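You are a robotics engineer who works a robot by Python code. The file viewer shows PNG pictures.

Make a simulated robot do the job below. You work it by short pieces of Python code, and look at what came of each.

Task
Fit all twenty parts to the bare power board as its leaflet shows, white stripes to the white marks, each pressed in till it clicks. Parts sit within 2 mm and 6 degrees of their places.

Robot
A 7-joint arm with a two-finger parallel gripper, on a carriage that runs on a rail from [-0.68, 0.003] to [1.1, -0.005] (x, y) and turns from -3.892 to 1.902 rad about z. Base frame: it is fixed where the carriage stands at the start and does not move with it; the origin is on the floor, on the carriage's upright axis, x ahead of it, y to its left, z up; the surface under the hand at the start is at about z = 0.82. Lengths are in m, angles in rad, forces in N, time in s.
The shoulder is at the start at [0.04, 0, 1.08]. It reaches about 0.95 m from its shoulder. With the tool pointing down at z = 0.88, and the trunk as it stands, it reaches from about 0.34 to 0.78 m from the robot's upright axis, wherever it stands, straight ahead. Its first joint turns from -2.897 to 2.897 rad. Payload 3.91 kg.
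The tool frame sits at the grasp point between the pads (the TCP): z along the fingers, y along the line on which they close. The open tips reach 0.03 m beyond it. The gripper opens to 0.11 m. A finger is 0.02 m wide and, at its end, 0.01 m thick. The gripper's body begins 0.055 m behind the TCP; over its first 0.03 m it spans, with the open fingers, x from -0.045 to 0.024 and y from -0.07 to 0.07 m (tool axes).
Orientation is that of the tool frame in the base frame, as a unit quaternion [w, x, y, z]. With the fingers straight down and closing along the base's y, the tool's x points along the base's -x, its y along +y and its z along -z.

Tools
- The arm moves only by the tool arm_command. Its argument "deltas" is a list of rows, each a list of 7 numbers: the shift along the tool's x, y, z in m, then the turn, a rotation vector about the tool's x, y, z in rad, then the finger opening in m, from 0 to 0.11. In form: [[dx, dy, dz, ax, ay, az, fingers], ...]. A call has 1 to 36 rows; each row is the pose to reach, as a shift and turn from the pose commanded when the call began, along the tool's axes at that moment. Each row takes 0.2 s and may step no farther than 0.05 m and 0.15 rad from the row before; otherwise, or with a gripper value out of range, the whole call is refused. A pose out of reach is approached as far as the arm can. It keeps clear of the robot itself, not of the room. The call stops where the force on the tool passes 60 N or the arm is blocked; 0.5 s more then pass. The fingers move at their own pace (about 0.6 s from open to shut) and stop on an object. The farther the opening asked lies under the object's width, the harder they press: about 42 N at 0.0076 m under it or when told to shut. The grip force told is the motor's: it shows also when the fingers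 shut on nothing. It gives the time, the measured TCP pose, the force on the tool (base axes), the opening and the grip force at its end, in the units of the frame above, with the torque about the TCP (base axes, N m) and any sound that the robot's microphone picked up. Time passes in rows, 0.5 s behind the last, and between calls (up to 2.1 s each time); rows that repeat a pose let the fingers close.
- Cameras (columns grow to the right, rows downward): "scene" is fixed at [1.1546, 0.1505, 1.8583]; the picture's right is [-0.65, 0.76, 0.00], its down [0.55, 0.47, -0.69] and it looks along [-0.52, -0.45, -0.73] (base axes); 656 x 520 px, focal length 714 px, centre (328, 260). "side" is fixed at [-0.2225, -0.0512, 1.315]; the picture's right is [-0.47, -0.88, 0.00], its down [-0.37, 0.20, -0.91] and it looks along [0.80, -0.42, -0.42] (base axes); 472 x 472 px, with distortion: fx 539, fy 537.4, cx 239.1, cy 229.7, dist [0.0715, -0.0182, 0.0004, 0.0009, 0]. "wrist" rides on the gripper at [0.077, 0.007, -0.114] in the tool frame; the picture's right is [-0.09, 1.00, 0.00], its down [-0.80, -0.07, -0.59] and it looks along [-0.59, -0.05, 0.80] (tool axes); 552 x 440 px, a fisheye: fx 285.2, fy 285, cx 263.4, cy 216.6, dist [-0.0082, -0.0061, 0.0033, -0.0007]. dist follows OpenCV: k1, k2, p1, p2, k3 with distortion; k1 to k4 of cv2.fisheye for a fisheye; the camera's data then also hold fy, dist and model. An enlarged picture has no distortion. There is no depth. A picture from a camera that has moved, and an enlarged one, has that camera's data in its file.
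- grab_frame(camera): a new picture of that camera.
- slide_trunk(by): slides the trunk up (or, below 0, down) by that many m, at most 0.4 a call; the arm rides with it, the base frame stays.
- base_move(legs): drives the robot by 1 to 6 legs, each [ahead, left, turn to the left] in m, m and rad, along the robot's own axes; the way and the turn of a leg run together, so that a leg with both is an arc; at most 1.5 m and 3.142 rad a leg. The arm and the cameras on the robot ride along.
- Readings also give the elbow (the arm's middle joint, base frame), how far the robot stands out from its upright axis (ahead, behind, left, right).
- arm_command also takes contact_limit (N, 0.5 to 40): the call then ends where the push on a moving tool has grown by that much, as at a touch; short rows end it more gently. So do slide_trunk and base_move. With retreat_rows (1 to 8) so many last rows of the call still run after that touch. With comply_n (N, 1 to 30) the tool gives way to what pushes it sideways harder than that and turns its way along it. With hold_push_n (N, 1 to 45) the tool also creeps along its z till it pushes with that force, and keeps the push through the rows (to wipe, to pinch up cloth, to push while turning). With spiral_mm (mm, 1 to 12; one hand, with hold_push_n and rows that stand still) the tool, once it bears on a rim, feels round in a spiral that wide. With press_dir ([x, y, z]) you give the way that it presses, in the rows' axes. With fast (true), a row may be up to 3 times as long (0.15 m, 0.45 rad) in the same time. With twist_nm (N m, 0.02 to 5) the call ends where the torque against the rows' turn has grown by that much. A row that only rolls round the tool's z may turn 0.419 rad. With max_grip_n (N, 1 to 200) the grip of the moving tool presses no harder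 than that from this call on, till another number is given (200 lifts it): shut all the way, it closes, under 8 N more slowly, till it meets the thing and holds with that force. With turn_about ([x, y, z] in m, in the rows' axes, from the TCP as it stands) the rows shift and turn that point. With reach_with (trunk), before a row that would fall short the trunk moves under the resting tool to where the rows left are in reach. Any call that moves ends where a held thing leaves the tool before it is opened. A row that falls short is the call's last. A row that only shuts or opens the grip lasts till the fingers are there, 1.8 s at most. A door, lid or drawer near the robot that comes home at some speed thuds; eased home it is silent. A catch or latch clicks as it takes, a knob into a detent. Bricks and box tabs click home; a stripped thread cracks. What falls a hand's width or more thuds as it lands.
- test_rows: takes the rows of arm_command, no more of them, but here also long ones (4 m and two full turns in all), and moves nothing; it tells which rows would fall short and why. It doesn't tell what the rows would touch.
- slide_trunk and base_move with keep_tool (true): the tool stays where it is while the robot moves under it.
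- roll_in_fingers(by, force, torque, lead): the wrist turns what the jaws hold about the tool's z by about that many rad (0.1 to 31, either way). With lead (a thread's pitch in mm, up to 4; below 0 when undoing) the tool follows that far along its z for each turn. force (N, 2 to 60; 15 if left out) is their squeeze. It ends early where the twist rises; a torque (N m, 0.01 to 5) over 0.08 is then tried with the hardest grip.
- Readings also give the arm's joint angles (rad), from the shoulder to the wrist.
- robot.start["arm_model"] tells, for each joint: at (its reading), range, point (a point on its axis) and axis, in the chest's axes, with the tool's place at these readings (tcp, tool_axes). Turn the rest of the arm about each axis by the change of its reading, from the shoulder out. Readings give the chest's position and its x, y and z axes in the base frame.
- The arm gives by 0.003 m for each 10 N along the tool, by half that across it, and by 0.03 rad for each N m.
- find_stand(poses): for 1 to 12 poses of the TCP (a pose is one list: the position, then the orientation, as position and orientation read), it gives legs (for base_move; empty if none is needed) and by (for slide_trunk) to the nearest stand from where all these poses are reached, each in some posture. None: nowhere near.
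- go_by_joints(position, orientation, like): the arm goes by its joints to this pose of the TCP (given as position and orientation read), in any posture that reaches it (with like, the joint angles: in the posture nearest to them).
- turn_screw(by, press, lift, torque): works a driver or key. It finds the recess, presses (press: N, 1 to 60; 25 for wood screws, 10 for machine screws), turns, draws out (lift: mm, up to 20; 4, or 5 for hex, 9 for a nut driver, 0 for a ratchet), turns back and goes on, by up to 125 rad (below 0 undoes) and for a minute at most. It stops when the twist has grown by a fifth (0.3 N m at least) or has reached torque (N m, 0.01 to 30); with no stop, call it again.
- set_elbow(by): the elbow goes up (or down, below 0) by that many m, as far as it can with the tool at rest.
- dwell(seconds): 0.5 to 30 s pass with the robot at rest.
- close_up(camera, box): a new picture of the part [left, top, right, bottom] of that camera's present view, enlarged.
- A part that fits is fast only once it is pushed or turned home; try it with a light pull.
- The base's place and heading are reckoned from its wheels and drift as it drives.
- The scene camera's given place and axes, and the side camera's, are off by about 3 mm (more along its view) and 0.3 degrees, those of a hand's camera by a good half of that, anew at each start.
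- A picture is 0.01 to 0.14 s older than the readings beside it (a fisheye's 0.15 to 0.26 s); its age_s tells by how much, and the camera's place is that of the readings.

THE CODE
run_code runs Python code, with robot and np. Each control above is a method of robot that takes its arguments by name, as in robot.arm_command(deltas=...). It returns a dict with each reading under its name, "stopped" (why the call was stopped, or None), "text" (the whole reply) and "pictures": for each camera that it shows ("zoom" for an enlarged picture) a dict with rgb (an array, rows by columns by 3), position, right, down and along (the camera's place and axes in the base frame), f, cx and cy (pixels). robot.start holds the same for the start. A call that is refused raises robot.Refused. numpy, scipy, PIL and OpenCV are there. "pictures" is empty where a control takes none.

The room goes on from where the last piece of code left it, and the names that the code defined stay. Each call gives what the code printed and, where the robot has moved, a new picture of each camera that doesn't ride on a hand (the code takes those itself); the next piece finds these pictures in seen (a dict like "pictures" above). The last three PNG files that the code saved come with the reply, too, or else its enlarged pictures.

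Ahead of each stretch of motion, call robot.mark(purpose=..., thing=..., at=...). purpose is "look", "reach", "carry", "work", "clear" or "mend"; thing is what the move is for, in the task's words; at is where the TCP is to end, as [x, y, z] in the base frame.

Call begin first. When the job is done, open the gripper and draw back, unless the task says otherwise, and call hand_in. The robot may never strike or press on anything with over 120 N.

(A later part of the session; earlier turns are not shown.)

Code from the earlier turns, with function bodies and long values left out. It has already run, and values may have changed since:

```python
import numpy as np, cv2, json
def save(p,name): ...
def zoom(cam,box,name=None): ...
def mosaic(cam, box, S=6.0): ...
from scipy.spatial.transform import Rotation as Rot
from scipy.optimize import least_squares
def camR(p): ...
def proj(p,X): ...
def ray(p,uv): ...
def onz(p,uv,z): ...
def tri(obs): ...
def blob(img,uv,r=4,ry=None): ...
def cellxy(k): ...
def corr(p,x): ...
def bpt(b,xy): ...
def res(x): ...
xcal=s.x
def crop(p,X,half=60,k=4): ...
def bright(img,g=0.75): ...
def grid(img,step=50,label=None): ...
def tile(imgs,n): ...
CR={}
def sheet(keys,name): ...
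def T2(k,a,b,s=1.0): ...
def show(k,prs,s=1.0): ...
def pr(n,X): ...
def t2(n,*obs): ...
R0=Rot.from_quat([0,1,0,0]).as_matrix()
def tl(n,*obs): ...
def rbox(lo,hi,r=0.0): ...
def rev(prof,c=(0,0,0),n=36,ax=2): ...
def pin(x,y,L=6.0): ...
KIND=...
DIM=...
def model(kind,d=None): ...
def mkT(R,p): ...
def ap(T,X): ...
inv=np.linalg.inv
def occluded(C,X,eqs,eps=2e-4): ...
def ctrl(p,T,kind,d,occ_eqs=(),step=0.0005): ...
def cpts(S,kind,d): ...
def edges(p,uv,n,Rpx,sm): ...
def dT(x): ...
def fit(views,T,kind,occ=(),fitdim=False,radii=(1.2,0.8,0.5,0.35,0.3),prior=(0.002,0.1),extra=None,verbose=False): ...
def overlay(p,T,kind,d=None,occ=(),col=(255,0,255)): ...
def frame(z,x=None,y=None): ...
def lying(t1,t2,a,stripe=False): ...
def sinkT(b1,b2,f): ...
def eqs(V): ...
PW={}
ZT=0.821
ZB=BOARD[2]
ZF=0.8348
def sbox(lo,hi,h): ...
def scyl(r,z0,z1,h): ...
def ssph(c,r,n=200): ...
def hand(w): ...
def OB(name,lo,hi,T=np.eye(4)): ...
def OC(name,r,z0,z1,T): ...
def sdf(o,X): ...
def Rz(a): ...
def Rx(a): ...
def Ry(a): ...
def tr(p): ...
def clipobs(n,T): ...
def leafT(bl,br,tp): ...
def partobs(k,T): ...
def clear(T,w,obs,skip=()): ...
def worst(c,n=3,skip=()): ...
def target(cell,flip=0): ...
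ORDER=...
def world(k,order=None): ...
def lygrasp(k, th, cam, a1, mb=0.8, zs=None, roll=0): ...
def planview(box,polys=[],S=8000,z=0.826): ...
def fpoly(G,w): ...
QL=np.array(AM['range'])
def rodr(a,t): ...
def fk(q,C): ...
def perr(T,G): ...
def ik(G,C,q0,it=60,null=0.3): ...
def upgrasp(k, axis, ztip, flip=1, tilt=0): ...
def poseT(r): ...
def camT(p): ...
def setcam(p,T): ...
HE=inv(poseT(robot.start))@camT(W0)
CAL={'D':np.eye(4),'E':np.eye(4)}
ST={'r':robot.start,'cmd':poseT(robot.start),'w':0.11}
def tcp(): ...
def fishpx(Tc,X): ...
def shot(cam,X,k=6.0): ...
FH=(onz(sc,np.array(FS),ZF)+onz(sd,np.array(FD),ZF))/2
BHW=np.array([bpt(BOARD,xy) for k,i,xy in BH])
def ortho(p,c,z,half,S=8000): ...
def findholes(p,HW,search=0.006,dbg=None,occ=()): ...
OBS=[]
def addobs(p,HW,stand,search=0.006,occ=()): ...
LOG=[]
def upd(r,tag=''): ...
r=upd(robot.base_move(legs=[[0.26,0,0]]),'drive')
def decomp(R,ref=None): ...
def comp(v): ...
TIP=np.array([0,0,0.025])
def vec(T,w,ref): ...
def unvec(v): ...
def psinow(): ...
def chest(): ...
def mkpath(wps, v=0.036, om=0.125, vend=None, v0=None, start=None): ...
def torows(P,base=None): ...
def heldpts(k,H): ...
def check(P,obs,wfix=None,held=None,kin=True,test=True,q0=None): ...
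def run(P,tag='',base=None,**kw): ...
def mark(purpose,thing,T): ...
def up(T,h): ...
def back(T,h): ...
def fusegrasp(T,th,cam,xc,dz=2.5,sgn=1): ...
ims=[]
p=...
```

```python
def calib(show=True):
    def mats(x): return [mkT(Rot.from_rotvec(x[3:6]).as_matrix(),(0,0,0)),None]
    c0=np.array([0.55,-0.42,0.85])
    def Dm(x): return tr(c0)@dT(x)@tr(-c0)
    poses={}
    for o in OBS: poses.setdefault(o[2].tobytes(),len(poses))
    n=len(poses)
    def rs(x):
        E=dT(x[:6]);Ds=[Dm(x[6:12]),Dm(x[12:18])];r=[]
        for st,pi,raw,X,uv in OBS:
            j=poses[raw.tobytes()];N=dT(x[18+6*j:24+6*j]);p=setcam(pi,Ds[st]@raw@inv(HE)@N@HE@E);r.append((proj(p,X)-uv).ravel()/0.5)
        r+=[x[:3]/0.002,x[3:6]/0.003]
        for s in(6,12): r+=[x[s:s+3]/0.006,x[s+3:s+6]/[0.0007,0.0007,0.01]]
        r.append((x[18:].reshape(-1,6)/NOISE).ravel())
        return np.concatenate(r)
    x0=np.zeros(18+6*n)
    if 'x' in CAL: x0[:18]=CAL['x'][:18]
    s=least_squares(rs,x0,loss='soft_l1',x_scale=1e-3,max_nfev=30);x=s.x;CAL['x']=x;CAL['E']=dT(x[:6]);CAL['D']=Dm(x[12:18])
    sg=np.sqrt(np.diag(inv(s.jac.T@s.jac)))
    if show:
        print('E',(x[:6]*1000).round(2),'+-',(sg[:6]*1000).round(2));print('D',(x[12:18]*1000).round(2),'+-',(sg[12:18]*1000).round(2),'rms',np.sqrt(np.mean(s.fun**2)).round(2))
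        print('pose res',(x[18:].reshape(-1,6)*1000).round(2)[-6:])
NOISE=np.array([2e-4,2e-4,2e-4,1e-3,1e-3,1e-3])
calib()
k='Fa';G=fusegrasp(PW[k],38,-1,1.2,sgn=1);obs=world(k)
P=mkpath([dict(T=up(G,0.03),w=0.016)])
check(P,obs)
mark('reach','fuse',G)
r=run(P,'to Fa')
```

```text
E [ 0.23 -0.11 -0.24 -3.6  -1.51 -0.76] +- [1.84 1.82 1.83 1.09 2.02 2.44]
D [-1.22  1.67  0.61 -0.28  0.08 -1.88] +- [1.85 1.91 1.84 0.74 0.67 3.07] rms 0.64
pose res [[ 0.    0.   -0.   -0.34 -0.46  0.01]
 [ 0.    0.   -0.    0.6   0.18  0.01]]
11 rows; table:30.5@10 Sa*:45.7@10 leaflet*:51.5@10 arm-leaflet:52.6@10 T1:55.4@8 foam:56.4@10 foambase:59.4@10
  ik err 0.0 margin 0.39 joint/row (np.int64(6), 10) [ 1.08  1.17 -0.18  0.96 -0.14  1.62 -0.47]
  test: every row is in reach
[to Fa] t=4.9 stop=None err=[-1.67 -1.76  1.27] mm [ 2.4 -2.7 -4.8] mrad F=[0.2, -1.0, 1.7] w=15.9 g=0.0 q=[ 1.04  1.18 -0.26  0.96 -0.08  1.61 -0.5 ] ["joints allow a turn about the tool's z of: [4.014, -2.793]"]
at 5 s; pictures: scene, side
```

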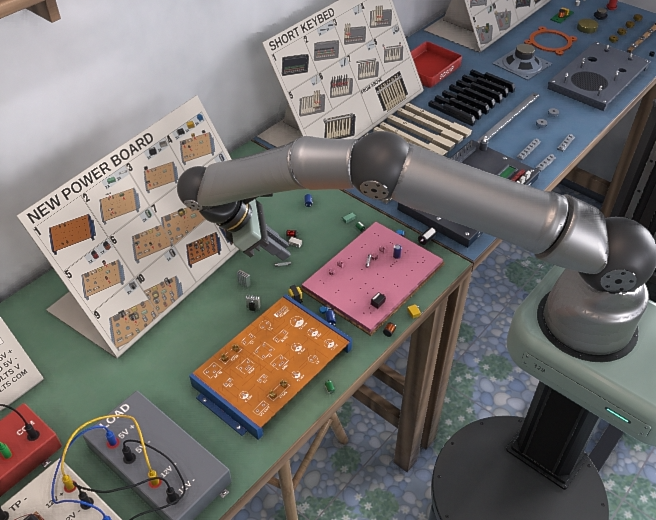

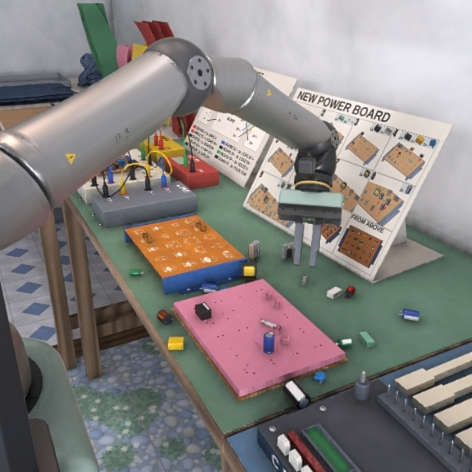

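```python
def fingeq(T,w,m=0.0005):
    return [eqs(ap(T,rbox((-.01-m,s*(w/2-m),-0.06),(.01+m,s*(w/2+.011+m),0.03+m)))) for s in(-1,1)]+[eqs(ap(T,rbox((-.011,s*(w/2),-0.06),(.011,s*(w/2+.016),0.001)))) for s in(-1,1)]+[eqs(ap(T,rbox((-.025,-.06,-.11),(.025,.06,-.053)))),eqs(ap(T,rbox((-.047,-.018,-.102),(-.023,.018,-.059))))]
def drawfing(p,T,w,img):
    for s in(-1,1):
        V=ap(T,np.array([(x,s*y,z) for z in(0.03,0.0) for x,y in((-.01,w/2),(.01,w/2),(.01,w/2+.01),(-.01,w/2+.01))]));uv=np.round(proj(p,V)*16).astype(int)
        for a,b in((0,1),(1,2),(2,3),(3,0),(0,4),(1,5),(2,6),(3,7)): cv2.line(img,tuple(uv[a]),tuple(uv[b]),(255,255,0),1,cv2.LINE_AA,4)
    return img
p=robot.grab_frame(camera='wrist');print(p['text']);p=p['pictures']['wrist']
print('now vs reply',perr(poseT(ST['r']),camT(p)@inv(HE))*1000,p['age_s'])
full=p['rgb']
n0=len(OBS);ims=[]
for X in[(0.45,-0.43,ZF),(0.37,-0.43,ZF),(0.58,-0.43,ZB),(0.62,-0.40,ZB)]:
    p=shot('wrist',X);HW=FH if X[2]==ZF else BHW;o=addobs(p,HW,1,0.005,occ=fingeq(tcp(),0.016));im=p['rgb'].copy()
    for Xh,uv in o: cv2.circle(im,tuple(np.round(uv).astype(int)),8,(0,255,0),1)
    if o: print(len(o),np.mean([onz(p,uv,Xh[2])-Xh for Xh,uv in o],0)*1000,np.std([onz(p,uv,Xh[2])-Xh for Xh,uv in o],0)*1000)
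    ims.append(im)
save(tile(ims+[full],3),'b.png')
X=(ap(tcp(),TIP)+PW['Fa'][:3,3])/2
vs=[shot(c,X) for c in('wrist','scene','side')]
vs=[vs[0],crop(vs[1],X,110,3),crop(vs[2],X,110,3)]
save(tile([drawfing(v,tcp(),0.016,overlay(v,PW['Fa'],'F')) for v in vs],3),'a.png')
```

```text
taken
now vs reply [-0.614  -0.5377 -0.8807 -0.3785 -0.4796 -6.8028] 0.165
9 [0.1923 1.1981 0.    ] [0.1065 0.1327 0.    ]
5 [0.2403 1.5369 0.    ] [0.077  0.1749 0.    ]
14 [-0.4426  0.8513  0.    ] [0.1312 0.1996 0.    ]
21 [-0.5619  0.7259  0.    ] [0.2056 0.2516 0.    ]
at 5 s; pictures: b.png, a.png
```

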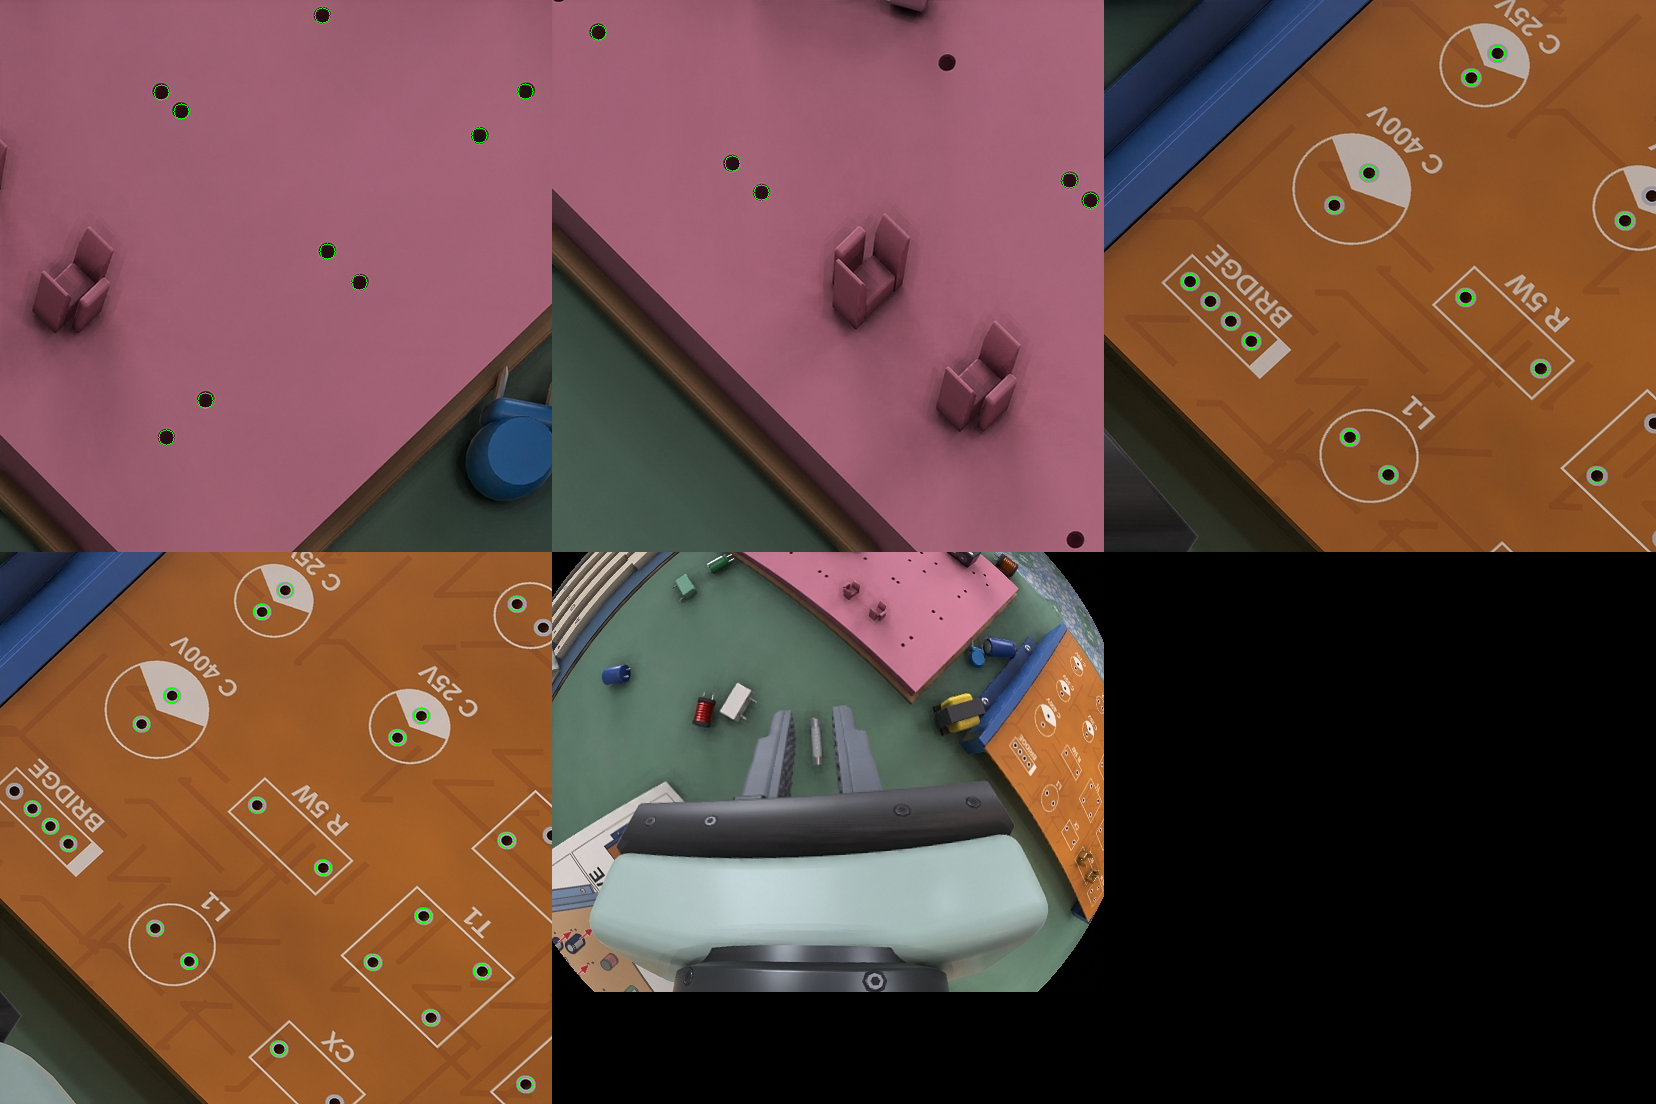

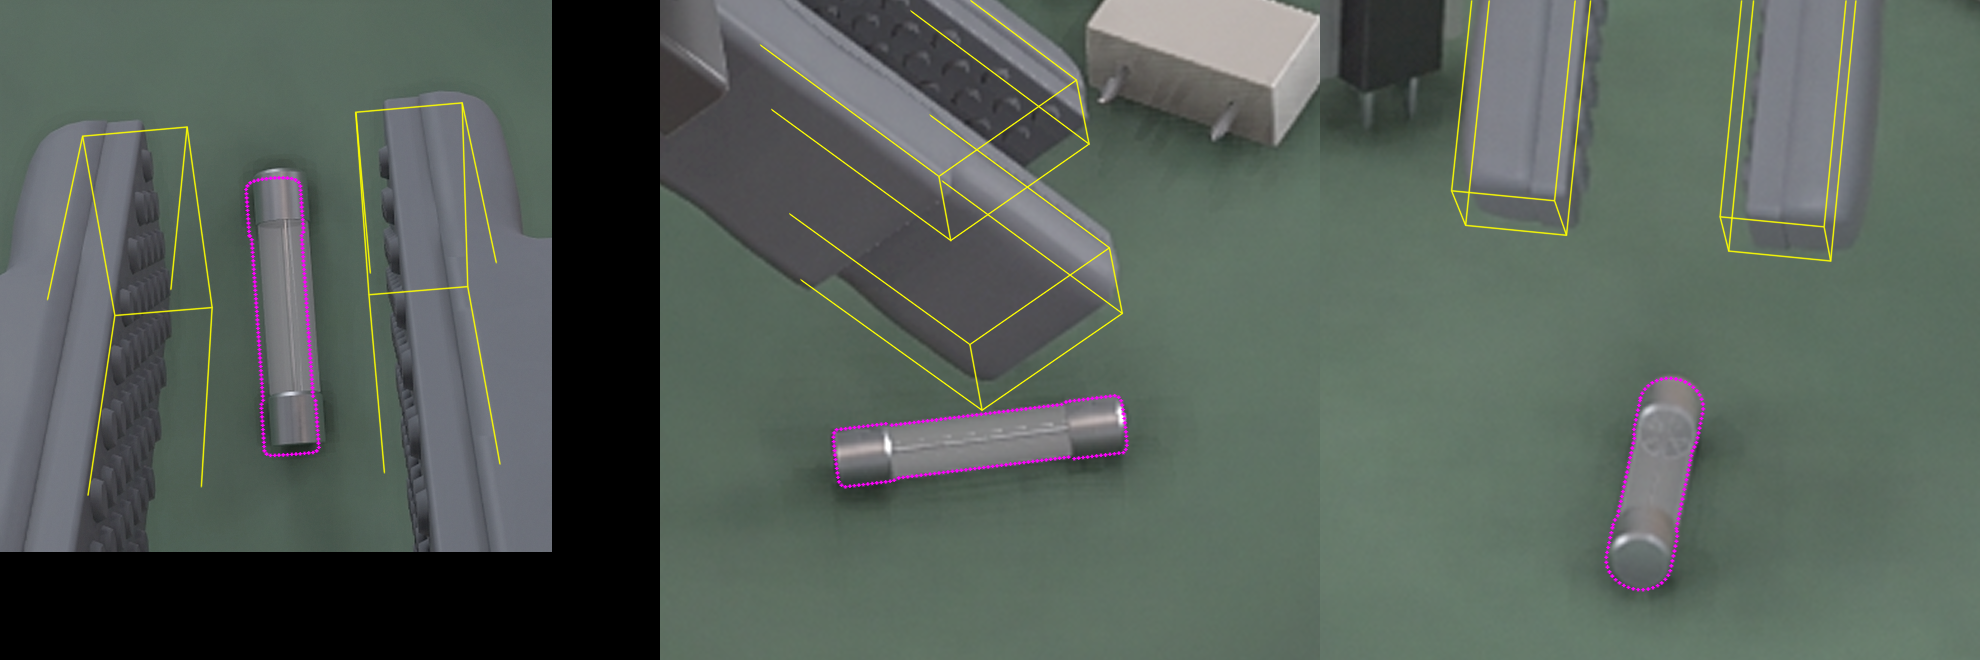

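```python
p=robot.grab_frame(camera='wrist');print(p['text'],p.keys());p=p['pictures']['wrist']
print('now vs reply',perr(poseT(ST['r']),camT(p)@inv(HE))*1000,p['age_s'])
print(ST['r']['text'])
v=shot('wrist',X)
v2=robot.close_up(camera='side',box=[285,235,325,275])['pictures']['zoom']
save(tile([drawfing(v,tcp(),0.016,overlay(v,PW['Fa'],'F')),bright(v2['rgb'])],2),'a.png')
```

```text
taken dict_keys(['stopped', 'text', 'taken', 'pictures'])
now vs reply [-0.614  -0.5377 -0.8807 -0.3785 -0.4796 -6.8028] 0.165
time: 4.9
position: [0.475, -0.5544, 0.8794]
orientation: [-0.307, 0.321, 0.889, 0.109]
ft_force: [0.2, -1.0, 1.7]
moment: [-0.01, -0.02, 0.01]
gripper_width: 0.0159
grasp_force: 0.0
joint angles: [1.042, 1.175, -0.257, 0.958, -0.08, 1.611, -0.503]
elbow: [0.4702, -0.3242, 1.1952]
joints allow a turn about the tool's z of: [4.014, -2.793]
trunk travel left (down, up): [-0.525, 0.065]
robot x, y, heading: [0.2566, 0.0062, -0.01]
stands out: [1.052, 1.148, 0.235, 0.696]
chest position: [0.2577, -0.0027, 1.0803]
chest axes: [[1.0, -0.0059, 0.0], [0.0059, 1.0, -0.0001], [0.0, 0.0001, 1.0]]
at 5 s; pictures: a.png
```

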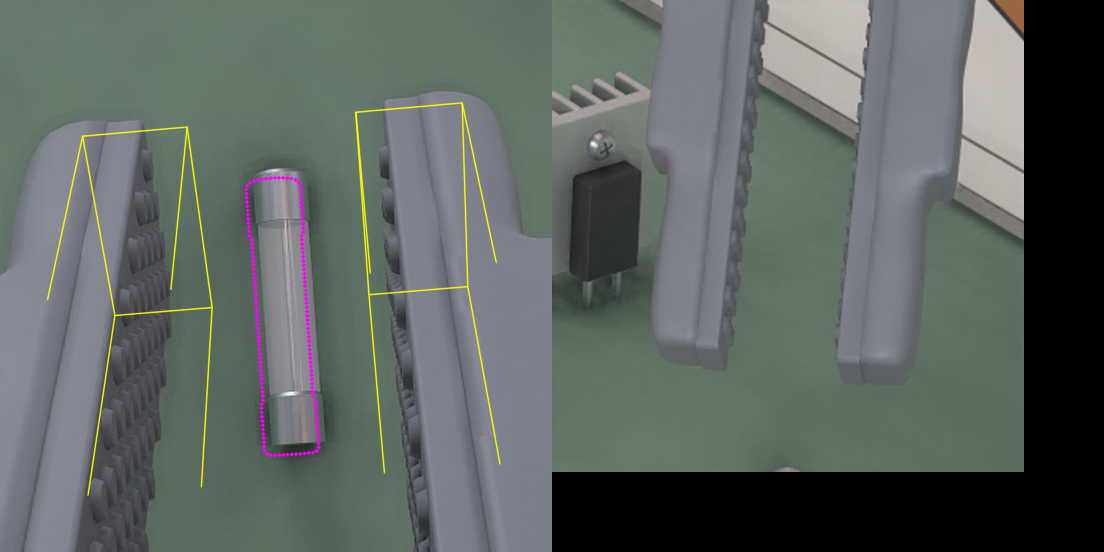

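```python
print('drive: cam vs reply',perr(poseT(LOG[0][1]),OBS[4][2]@inv(HE))*1000)
print('HE',HE)
def pnp(obs,T0_):
    def rs(x):
        T=T0_@dT(x);return np.concatenate([(proj(setcam(o[1],T),o[3])-o[4]).ravel()/0.4 for o in obs])
    s=least_squares(rs,np.zeros(6),loss='soft_l1',x_scale=1e-3);return T0_@dT(s.x),np.sqrt(np.mean(s.fun**2))*0.4,np.sqrt(np.diag(inv(s.jac.T@s.jac)))
groups={}
for o in OBS: groups.setdefault(o[2].tobytes(),[]).append(o)
for g,rep in zip(groups.values(),[robot.start,LOG[0][1],LOG[1][1]]):
    T,e,sg=pnp(g,g[0][2]);Tt=T@inv(CAL['E'])@inv(HE)
    print('rms',round(e,2),(sg*1000).round(2));print('  seen-camread',(perr(g[0][2]@inv(HE),Tt)*1000).round(2));print('  seen-reply  ',(perr(poseT(rep),Tt)*1000).round(2))
    C=mkT(camR(dict(zip(('right','down','along'),rep['chest axes']))),rep['chest position'])
    print('  seen-fk     ',(perr(fk(np.array(rep['joint angles']),C)[0],Tt)*1000).round(2))
print('goal-camread',perr(OBS[-1][2]@inv(HE),inv(CAL['D'])@ST['goal'])*1000)
```

```text
drive: cam vs reply [ 0.5066  0.087  -0.654  -0.6695 -0.5275 -0.9629]
HE [[-0.0874 -0.8012 -0.592   0.077 ]
 [ 0.9962 -0.0704 -0.0517  0.0075]
 [-0.0003 -0.5943  0.8043 -0.1151]
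 [ 0.      0.      0.      1.    ]]
rms 0.4 [0.47 0.41 0.15 0.84 0.95 0.55]
  seen-camread [-0.8   1.09  0.32  1.03 -1.09 -1.94]
  seen-reply   [-0.8   1.09  0.32  1.03 -1.09 -1.94]
  seen-fk      [-1.41  0.88 -1.35 -0.07 -1.58 -2.45]
rms 0.27 [0.37 0.3  0.08 0.64 0.77 0.45]
  seen-camread [-1.18  2.05  0.64 -1.37  0.32 -1.94]
  seen-reply   [-0.67  2.14 -0.01 -2.04 -0.21 -2.9 ]
  seen-fk      [-0.71  2.64  1.09 -2.21 -0.42 -3.62]
rms 0.17 [0.06 0.1  0.07 0.38 0.31 0.25]
  seen-camread [-1.3   0.06  0.87  2.52 -1.21 -0.04]
  seen-reply   [-1.92 -0.48 -0.01  2.15 -1.68 -6.85]
  seen-fk      [-1.37  0.84 -0.93  0.01 -2.87 -2.05]
goal-camread [-1.0494 -1.2234  2.1507  2.791  -2.1866  1.9885]
at 5 s; pictures: none, as the robot has not moved
```

```python
def upd(r,tag=''):
    ST['r']=r;LOG.append((tag,{k:v for k,v in r.items() if k!='pictures'}))
    p=robot.grab_frame(camera='wrist')['pictures']['wrist'];ST['raw']=camT(p);ST['full']=p['rgb'];ST['fix']=np.eye(4);LOG[-1][1]['raw']=ST['raw'];return r
ST['raw']=OBS[-1][2];ST['fix']=np.eye(4)
CAL['F']=np.eye(4)    # true fingers in the camera-derived tool frame
def camw(): return CAL['D']@ST['raw']@CAL['E']@ST['fix']
def tcp(): return camw()@inv(CAL['E'])@inv(HE)@CAL['F']
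def shot(cam,X,k=6.0):
    X=np.array(X,float)
    if cam=='wrist':
        uv=fishpx(camw(),X);W,H=552,440;w=h=552/k
    else:
        b=corr(robot.start['pictures'][cam],xcal[:6] if cam=='scene' else xcal[6:12]);H,W=b['rgb'].shape[:2];w,h=W/k,H/k;uv=proj(b,X)
        if cam=='side':
            n=(uv-[b['cx'],b['cy']])/b['f'];r2=n@n;uv=n*(1+0.0715*r2-0.0182*r2**2)*b['f']+[b['cx'],b['cy']]
    l=float(np.clip(uv[0]-w/2,0,W-w));t=float(np.clip(uv[1]-h/2,0,H-h))
    p=robot.close_up(camera=cam,box=[l,t,l+w,t+h])['pictures']['zoom']
    if cam=='wrist':
        q=setcam(p,camw());q['raw']=camT(p)
    else: q=corr(p,xcal[:6] if cam=='scene' else xcal[6:12])
    q['cam']=cam;return q
calib()
_model=model
def model(kind,d=None):
    if kind!='FG': return _model(kind,d)
    d=DIM['FG'] if d is None else d;P=[]
    for s in(-1,1):
        P+=[rbox((-d[1],d[0]/2,-20),(d[1],d[0]/2+3.3,30),0.4)*[1,s,1],rbox((-d[1],d[0]/2+1,-20),(d[1],d[0]/2+d[2],30),2.5)*[1,s,1]]
    return [p/1000 for p in P],[],4
DIM['FG']=[17.2,10,10.3]
T=tcp();X=ap(T,(0,0,0.02));vs=[crop(shot(c,X),X,110,3) for c in('scene','side')]
oc=[eqs(ap(T,rbox((-.015,-.03,-.06),(.015,.03,0.005))))]
Tf,d,e=fit(vs,T,'FG',oc,fitdim=True,radii=(2.5,2,1.5,1,0.6,0.4,0.3),prior=(0.003,0.004));print(d,e,(inv(T)@Tf)[:3,3]*1000,Rot.from_matrix((inv(T)@Tf)[:3,:3]).as_rotvec()*1000)
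save(tile([overlay(v,Tf,'FG',d,oc) for v in vs],2),'a.png')
```

```text
E [ 0.55  0.82 -0.47 -3.    0.68 -2.62] +- [1.37 0.84 1.36 0.96 1.21 2.16]
D [-1.8   0.25  0.29 -0.78  0.16 -3.69] +- [0.8  1.41 1.4  0.95 0.67 2.12] rms 0.62
pose res [[ 0.   -0.    0.   -0.09 -0.72  0.05]
 [-0.05  0.33  0.27  0.    0.01  0.84]
 [ 0.05 -0.29 -0.31  0.2   0.4  -2.11]]
[16.1946  9.8409 11.5744] 0.026595018642347236 [ 0.8609  0.3918 -1.5061] [ -2.4737   1.8783 -69.3764]
at 5 s; pictures: a.png
```

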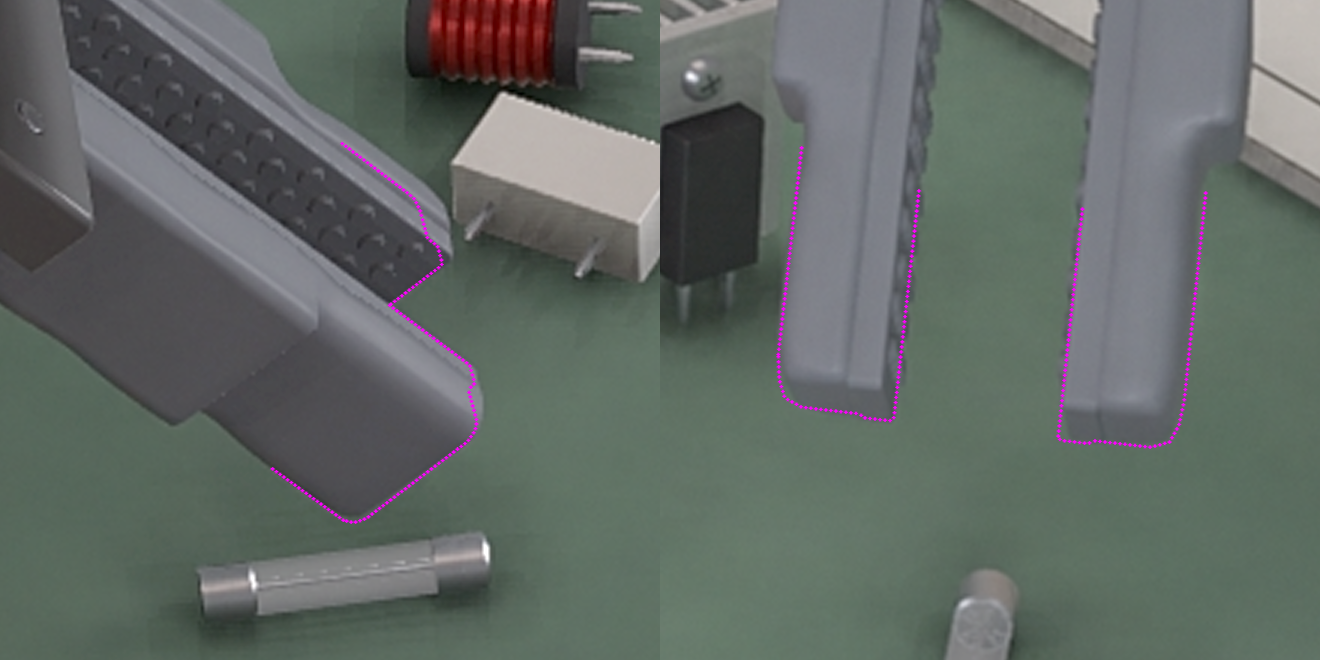

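```python
def rob(r): return np.sign(r)*np.sqrt(np.log1p(r*r))
def fit(views,T,kind,occ=(),fitdim=False,radii=(1.2,0.8,0.5,0.35,0.3),prior=(0.002,0.1),extra=None,verbose=False):
    d=np.array(DIM[kind],float);d0=d.copy();x=np.zeros(6);T0_=T.copy()
    for R_ in radii:
        Tc=T0_@dT(x);O=[]
        for p in views:
            S=ctrl(p,Tc,kind,d,p.get('occ',occ))
            if len(S)==0: continue
            pxm=p['f']/((Tc[:3,3]-p['position'])@p['along'])/1000
            X=cpts(S,kind,d);uv=proj(p,ap(Tc,X));n=S[:,4:6]
            off,w=edges(p,uv,n,R_*pxm,round(max(0.6,0.08*pxm),1));O.append((p,S,uv+n*off[:,None],n,w*p.get('w',1.0),pxm,X))
        def rs(y,raw=False):
            Tc=T0_@dT(y[:6]);dd=y[6:]*1000 if fitdim else d
            r=np.concatenate([w*rob(((proj(p,ap(Tc,cpts(S,kind,dd) if fitdim else X))-t)*n).sum(1)/pxm/(0.12*R_/0.3)) for p,S,t,n,w,pxm,X in O])
            if raw: return r
            r=[r*0.5,y[:3]/prior[0],y[3:6]/prior[1]]
            if fitdim: r.append((dd-d0)/2)
            if extra: r.append(extra(Tc))
            return np.concatenate(r)
        s=least_squares(rs,np.r_[x,d/1000] if fitdim else x,x_scale=np.r_[[1e-3]*3,[.05]*3,[1e-3]*(len(d) if fitdim else 0)],max_nfev=25)
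        x=s.x[:6]
        if fitdim: d=s.x[6:]*1000
    e=np.abs(rs(s.x,True));return T0_@dT(x),d,float(np.median(e[e>0])*0.12)
Tf,d,e=fit(vs,T@tr((0.0008,0.0004,-0.0012)),'FG',oc,fitdim=True,radii=(2,1.5,1,1,0.6,0.4,0.3),prior=(0.003,0.002));print(d,e,(inv(T)@Tf)[:3,3]*1000,Rot.from_matrix((inv(T)@Tf)[:3,:3]).as_rotvec()*1000)
ims=[overlay(v,Tf,'FG',d,oc) for v in vs]
g=[o for o in OBS if o[2].tobytes()==ST['raw'].tobytes()];Tc,e,sg=pnp(g,camw());print('fingers in seen-camera tool frame',(inv(Tc@inv(CAL['E'])@inv(HE))@Tf)[:3,3]*1000)
v=setcam(shot('wrist',X),Tc);d2=d.copy();d2[0]=23;ims.append(overlay(v,Tf,'FG',d2,oc))
save(tile(ims,3),'a.png')
```

```text
[17.4109 10.05   10.7499] 0.021852274046285588 [ 1.9418  0.3815 -1.5797] [-0.4066  0.2559 -0.2375]
fingers in seen-camera tool frame [ 1.9137  0.6758 -1.2497]
at 5 s; pictures: a.png
```

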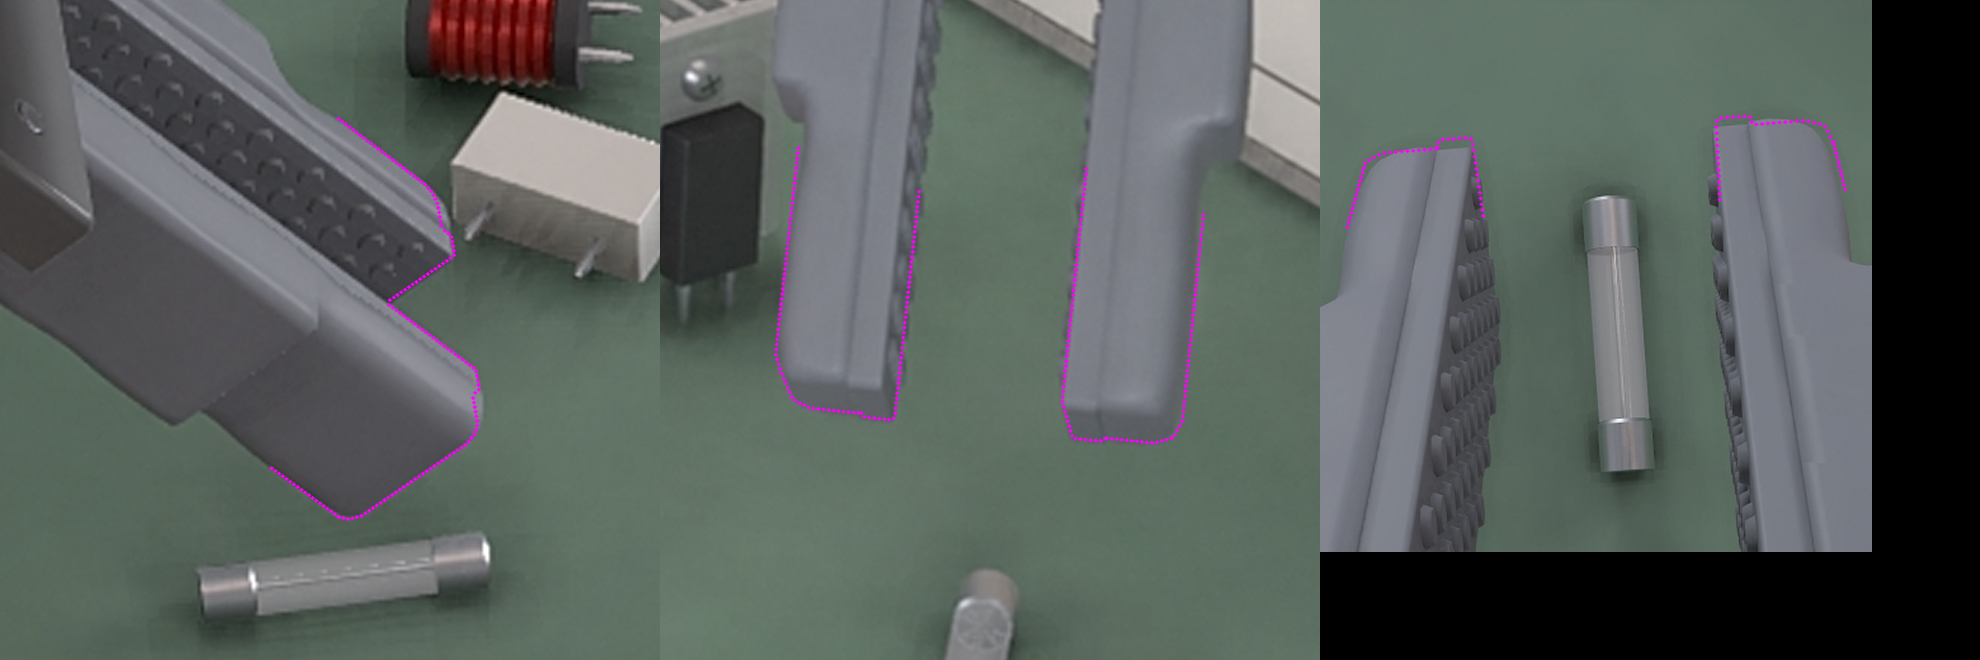

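```python
DIM['FG']=[17.4,10,10.75]
CAL['tipc']=ap(inv(Tc),ap(Tf@tr((-0.0002,0,0)),TIP))
def CF():
    R=(inv(CAL['E'])@inv(HE))[:3,:3];return mkT(R,CAL['tipc']-R@TIP)
def tcp(): return camw()@CF()
HEn=HE.copy();HEn[:3,3]=(0.077,0.0073,-0.1143)
FING=np.vstack([sbox((-10,0,0),(10,11.3,30),1.7),sbox((-10.3,0,-44),(10.3,16,1.5),3),sbox((-11,0,-72),(11,17,-43),5)])/1000
def calib(show=True,last=14):
    c0=np.array([0.55,-0.42,0.85])
    def Dm(x): return tr(c0)@dT(x)@tr(-c0)
    G_={}
    for o in OBS: G_.setdefault(o[2].tobytes(),[]).append(o)
    G_=list(G_.values());M=[]
    for g in G_:
        key=(g[0][2].tobytes(),len(g))
        if key not in PNP:
            T0_=CAL['D']@g[0][2]@CAL['E']
            def rs(x): return np.concatenate([rob((proj(setcam(o[1],T0_@dT(x)),o[3])-o[4]).ravel()/0.6) for o in g]+[x/[.01,.01,.01,.03,.03,.03]])
            s=least_squares(rs,np.zeros(6),x_scale=1e-3);PNP[key]=(T0_@dT(s.x),s.jac.T@s.jac)
        T,Inf=PNP[key];Ad=np.eye(6);Rr=HE[:3,:3].T;Ad[:3,:3]=Rr;Ad[3:,3:]=Rr;p=HE[:3,3];Ad[:3,3:]=-Rr@np.array([[0,-p[2],p[1]],[p[2],0,-p[0]],[-p[1],p[0],0]])
        Cv=inv(Inf)+Ad@np.diag(NOISE**2)@Ad.T;M.append((g[0][0],g[0][2],T,np.linalg.cholesky(inv(Cv)).T))
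    def lg(T): return np.r_[T[:3,3],Rot.from_matrix(T[:3,:3]).as_rotvec()]
    def rs(x):
        E=dT(x[:6]);Ds=[Dm(x[6:12]),Dm(x[12:18])];r=[Wt@lg(inv(T)@Ds[st]@raw@E) for st,raw,T,Wt in M]
        r+=[x[:3]/0.003,x[3:6]/0.004,(ap(HEn@E,CAL['tipc'])-TIP)/0.0005]
        for s in(6,12): r+=[x[s:s+3]/0.006,x[s+3:s+6]/[0.001,0.001,0.01]]
        return np.concatenate(r)
    s=least_squares(rs,CAL['x'][:18],loss='soft_l1',f_scale=2,x_scale=1e-3);x=s.x;CAL['x']=x;CAL['E']=dT(x[:6]);CAL['D']=Dm(x[12:18])
    if show:
        print('E',(x[:6]*1000).round(2),'D',(x[12:18]*1000).round(2),'rms',np.sqrt(np.mean(s.fun**2)).round(2))
        for st,raw,T,Wt in M[-last:]: print('   ',(perr(Dm(x[6+6*st:12+6*st])@raw@CAL['E']@CF()@tr(TIP),T@CF()@tr(TIP))*1000).round(2))
PNP={};NOISE=np.array([3e-4,3e-4,3e-4,1e-3,1e-3,1e-3])
calib()
def localize(show=True):
    g=[o for o in OBS if o[2].tobytes()==ST['raw'].tobytes()];ST['fix']=np.eye(4)
    if not g: return
    T0_=camw();C=CF()
    def rs(x):
        T=T0_@C@dT(x)@inv(C);return np.concatenate([rob((proj(setcam(o[1],T),o[3])-o[4]).ravel()/0.6) for o in g]+[x/[6e-4,6e-4,6e-4,2e-3,2e-3,2e-3]])
    s=least_squares(rs,np.zeros(6),x_scale=1e-3);t0=tcp();ST['fix']=C@dT(s.x)@inv(C)
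    if show: print('fix',(perr(t0@tr(TIP),tcp()@tr(TIP))*1000).round(2),'n',sum(len(o[3]) for o in g))
localize()
_mkpath=mkpath
def mkpath(wps,**kw):
    # the opening changes in steps (at a leg's start), never in small increments
    w0=ST['w'] if kw.get('start') is None else kw['start'][6];ws=[]
    for p in wps: ws.append(p.get('w',ws[-1] if ws else w0))
    s=(kw.pop('start',None) if kw.get('start') is not None else vec(tcp(),0,psinow())).copy();s[6]=0;kw.pop('start',None)
    P=_mkpath([dict(p,w=i+1) for i,p in enumerate(wps)],start=s,**kw)
    P[:,6]=[ws[int(np.clip(np.ceil(i-1e-6)-1,0,len(ws)-1))] for i in P[:,6]];return P
def hold(P,w,n=1):
    p=P[-1].copy();p[6]=w;return np.vstack([P]+[p]*n)
P=mkpath([dict(T=G,v=0.012)],vend=0.002);check(P,obs)
r=run(P,'down Fa')
T=tcp();X=ap(T,(0,0,0.025));vs=[shot('wrist',X)]+[crop(shot(c,X),X,110,3) for c in('scene','side')]
save(tile([drawfing(v,T,0.016,overlay(v,PW['Fa'],'F')) for v in vs],3),'a.png')
print('reply-cam',perr(poseT(r),ST['raw']@inv(HEn))*1000)
```

```text
E [ 0.41  1.46  0.45 -2.56  0.44 -2.04] D [-2.37  0.75  1.04 -0.53 -0.34 -2.46] rms 0.69
    [-0.15 -0.01 -0.24  0.08 -1.39 -0.08]
    [-0.32  0.59 -0.66 -1.66 -0.32 -1.63]
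    [ 0.11 -0.19  0.53  0.85 -0.28  1.24]
fix [ 0.1  -0.19  0.53  0.81 -0.33  1.19] n 49
4 rows; table:0.5@3 Sa*:18.5@3 leaflet*:36.7@3 arm-leaflet:37.8@3 foambase:44.5@3 Sb*:46.3@3 foam:47.5@3
  ik err 0.0 margin 0.41 joint/row (np.int64(6), 0) [ 1.07  1.22 -0.21  0.94 -0.11  1.58 -0.47]
  test: every row is in reach
[down Fa] t=6.0 stop=None err=[-1.55  1.21 -1.21] mm [ 0.7 -2.6  0.8] mrad F=[-0.5, -0.2, 0.1] w=15.9 g=0.0 q=[ 1.05  1.23 -0.25  0.92 -0.07  1.59 -0.49] ["joints allow a turn about the tool's z of: [3.84, -2.793]"]
reply-cam [ 1.0782 -0.4038 -0.3395  1.9329  0.358  -5.0393]
at 6 s; pictures: scene, side, a.png
```

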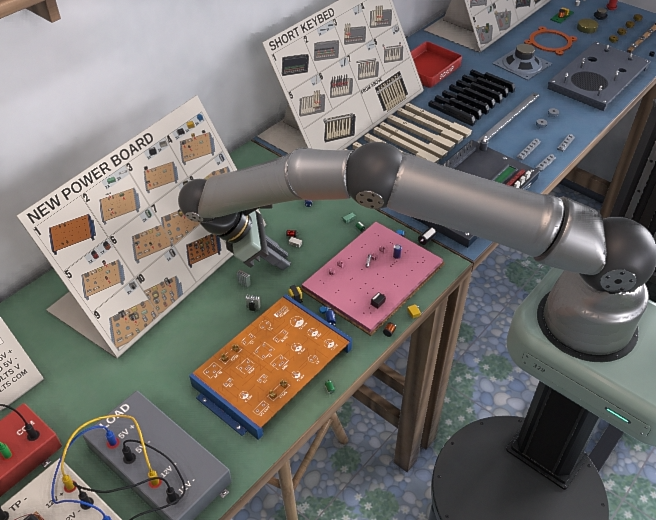

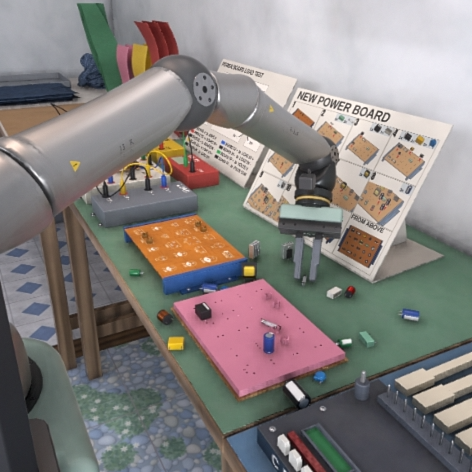

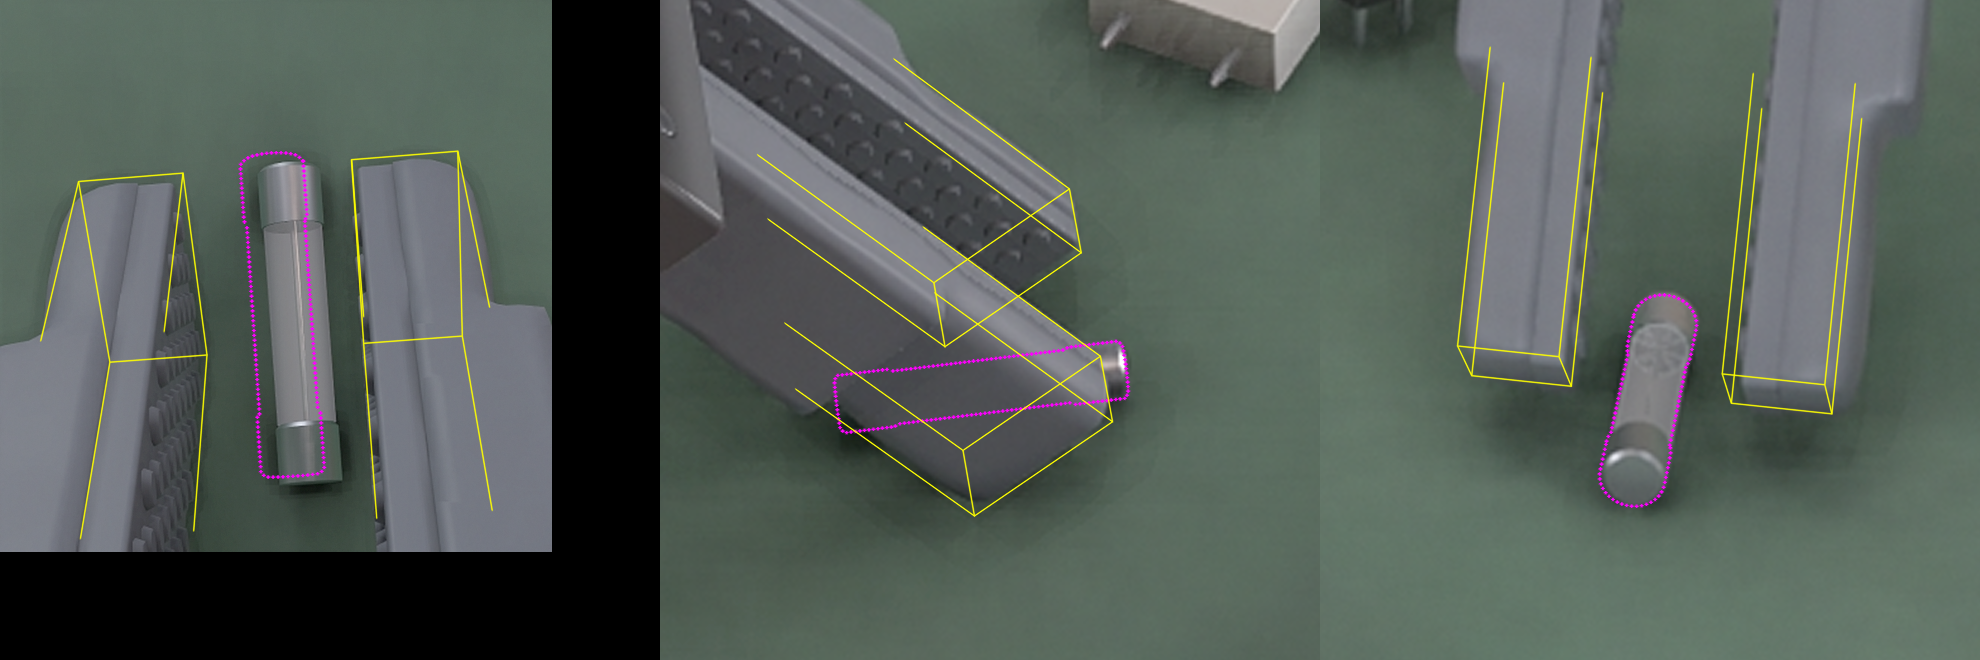

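```python
NOISE=np.array([8e-4,8e-4,8e-4,2e-3,2e-3,2e-3])
def partsocc():
    return [eqs(ap(T,v)) for k,T in PW.items() if T is not None for v in model(KIND[k])[0][:model(KIND[k])[2]]]
ZOOMS=[((x,y,ZF),'f') for x in(0.30,0.37,0.44) for y in(-0.43,-0.36)]+[((x,y,ZB),'b') for x in(0.585,0.655,0.725) for y in(-0.435,-0.355)]
def look(nmax=4,show=True,held=None):
    # wrist pictures of the holes in view, then the hand's pose from them
    ST['fix']=np.eye(4);Tc=camw();T=tcp();oc=fingeq(T,max(ST['r']['gripper_width'],0.002),0.003)+partsocc()+([eqs(ap(T,heldpts(*held)))] if held else [])
    HW=np.vstack([FH,BHW]);c=ap(inv(Tc),HW);ang=np.degrees(np.arctan2(np.hypot(c[:,0],c[:,1]),c[:,2]));px=np.array([fishpx(Tc,X) for X in HW]);d=Tc[:3,3]-HW;dist=np.linalg.norm(d,axis=1)
    ok=(ang<57)&(px[:,0]>8)&(px[:,0]<544)&(px[:,1]>8)&(px[:,1]<432)&(d[:,2]/dist>0.2)
    for o in([0,0,0],[.002,0,0],[-.002,0,0],[0,.002,0],[0,-.002,0]): ok&=~occluded(Tc[:3,3],HW+o+[0,0,.0003],oc)
    wt=ok/dist;n=0;ims=[]
    for it in range(nmax):
        ins=(np.abs(px[:,None]-px[None]).max(2)<36);sc_=(ins*wt[None]).sum(1)*ok
        if sc_.max()<=0: break
        i=sc_.argmax();m=ins[i]&(wt>0);p=shot('wrist',HW[m].mean(0));o=addobs(p,HW[ok&(wt>0)],1,0.004);wt[m]=0;n+=len(o)
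        for Xh,uv in o: wt[np.abs(HW-Xh).sum(1)<1e-9]=0
    localize(show);return n
def localize(show=True):
    g=[o for o in OBS if o[2].tobytes()==ST['raw'].tobytes()];ST['fix']=np.eye(4)
    if not g:
        if show: print('no holes seen')
        return
    T0_=camw();C=CF();t0=tcp();x=np.zeros(6)
    for sg in(6,2,0.6):
        def rs(x):
            T=T0_@C@dT(x)@inv(C);return np.concatenate([rob((proj(setcam(o[1],T),o[3])-o[4]).ravel()/sg) for o in g]+[x/NOISE])
        s=least_squares(rs,x,x_scale=1e-3);x=s.x
    ST['fix']=C@dT(x)@inv(C);Cv=inv(s.jac.T@s.jac);ST['sig']=np.sqrt(np.diag(Cv))
    if show: print('seen-read',(perr(t0,tcp())*1000).round(2),'n',sum(len(o[3]) for o in g),'res',np.median(np.abs(s.fun[:-6])).round(2),'sig',(ST['sig'][:3]*1000).round(2),'\ngoal-seen',(perr(tcp(),ST['goal'])*1000).round(2))
look()
T=tcp();v=shot('wrist',X)
save(drawfing(v,T,0.016,overlay(v,PW['Fa'],'F')),'a.png')
```

```text
seen-read [-1.74 -0.87  0.52 -2.05  0.64 -0.5 ] n 15 res 0.13 sig [0.16 0.09 0.18] 
goal-seen [ 0.19  2.08 -1.73  2.78 -3.23  1.31]
at 6 s; pictures: a.png
```

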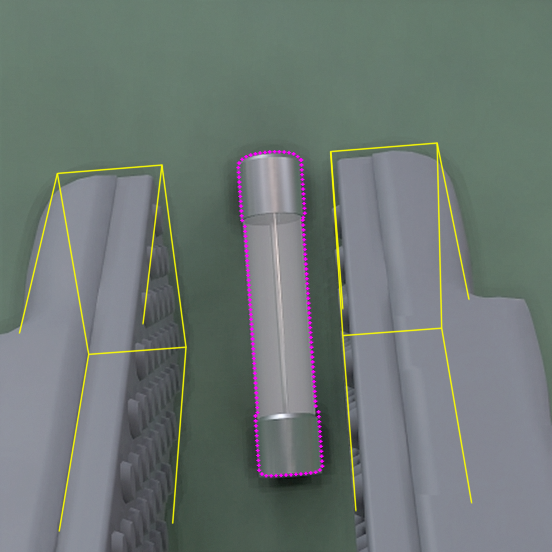

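```python
HIST=[]
P=mkpath([dict(T=G)],v0=0.002,vend=0.001);P=hold(P,0.016,1);P=hold(P,0.0,1);print(len(P))
r=run(P,'grip Fa',max_grip_n=20)
look()
def views(X,cams=('wrist','scene','side'),half=100):
    vs=[]
    for c in cams:
        p=shot(c,X);vs.append(p if c=='wrist' else crop(p,X,half if c=='side' else half*0.9,2.76 if c=='side' else 3.07))
    return vs
def inhand(k,T0_,cams=('wrist','scene','side'),name='a.png',radii=(1.5,1.0,0.7,0.5,0.35,0.3),prior=(0.002,0.08),more=(),w=None,save_=True):
    kind=KIND[k];T=tcp();X=ap(T0_,(0,0,0 if kind=='F' else 0.35*np.vstack(model(kind)[0])[:,2].max()));vs=views(X,cams)
    oc=fingeq(T,(w or ST['r']['gripper_width'])+0.001,0.0006)+list(more)
    Tp,d,e=fit(vs,T0_,kind,oc,radii=radii,prior=prior);ST['vs']=vs;ST['oc']=oc
    print('fit',k,'shift',(perr(T0_,Tp)[:3]*1000).round(2),'rot(part axes, deg)',np.degrees(Rot.from_matrix(T0_[:3,:3].T@Tp[:3,:3]).as_rotvec()).round(1),'res',round(e,3))
    if save_: save(tile([overlay(v,Tp,kind,None,oc) for v in vs],3),name)
    return Tp
Tp=inhand('Fa',PW['Fa']);H=inv(tcp())@Tp;print(H)
```

```text
3
[grip Fa] t=7.9 stop=None err=[-0.07  1.72  0.75] mm [-3.5  2.7  0.6] mrad F=[-0.3, -0.2, 0.7] w=5.5 g=21.6 q=[ 1.05  1.23 -0.25  0.93 -0.07  1.59 -0.5 ] ['mean force: [-0.39, 0.06, 0.81]', "joints allow a turn about the tool's z of: [3.84, -2.793]"]
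seen-read [ 0.07  1.83 -0.14 -1.48  1.09 -1.2 ] n 15 res 0.11 sig [0.15 0.09 0.18] 
goal-seen [-0.14 -0.11  0.89 -2.05  1.57  1.82]
fit Fa shift [0.28 0.06 0.37] rot(part axes, deg) [-0.4 -0.  -0.2] res 0.039
[[-0.7876 -0.0068  0.6162 -0.0069]
 [-0.0016  1.      0.0089 -0.    ]
 [-0.6162  0.006  -0.7876  0.0277]
 [ 0.      0.      0.      1.    ]]
at 8 s; pictures: scene, side, a.png
```

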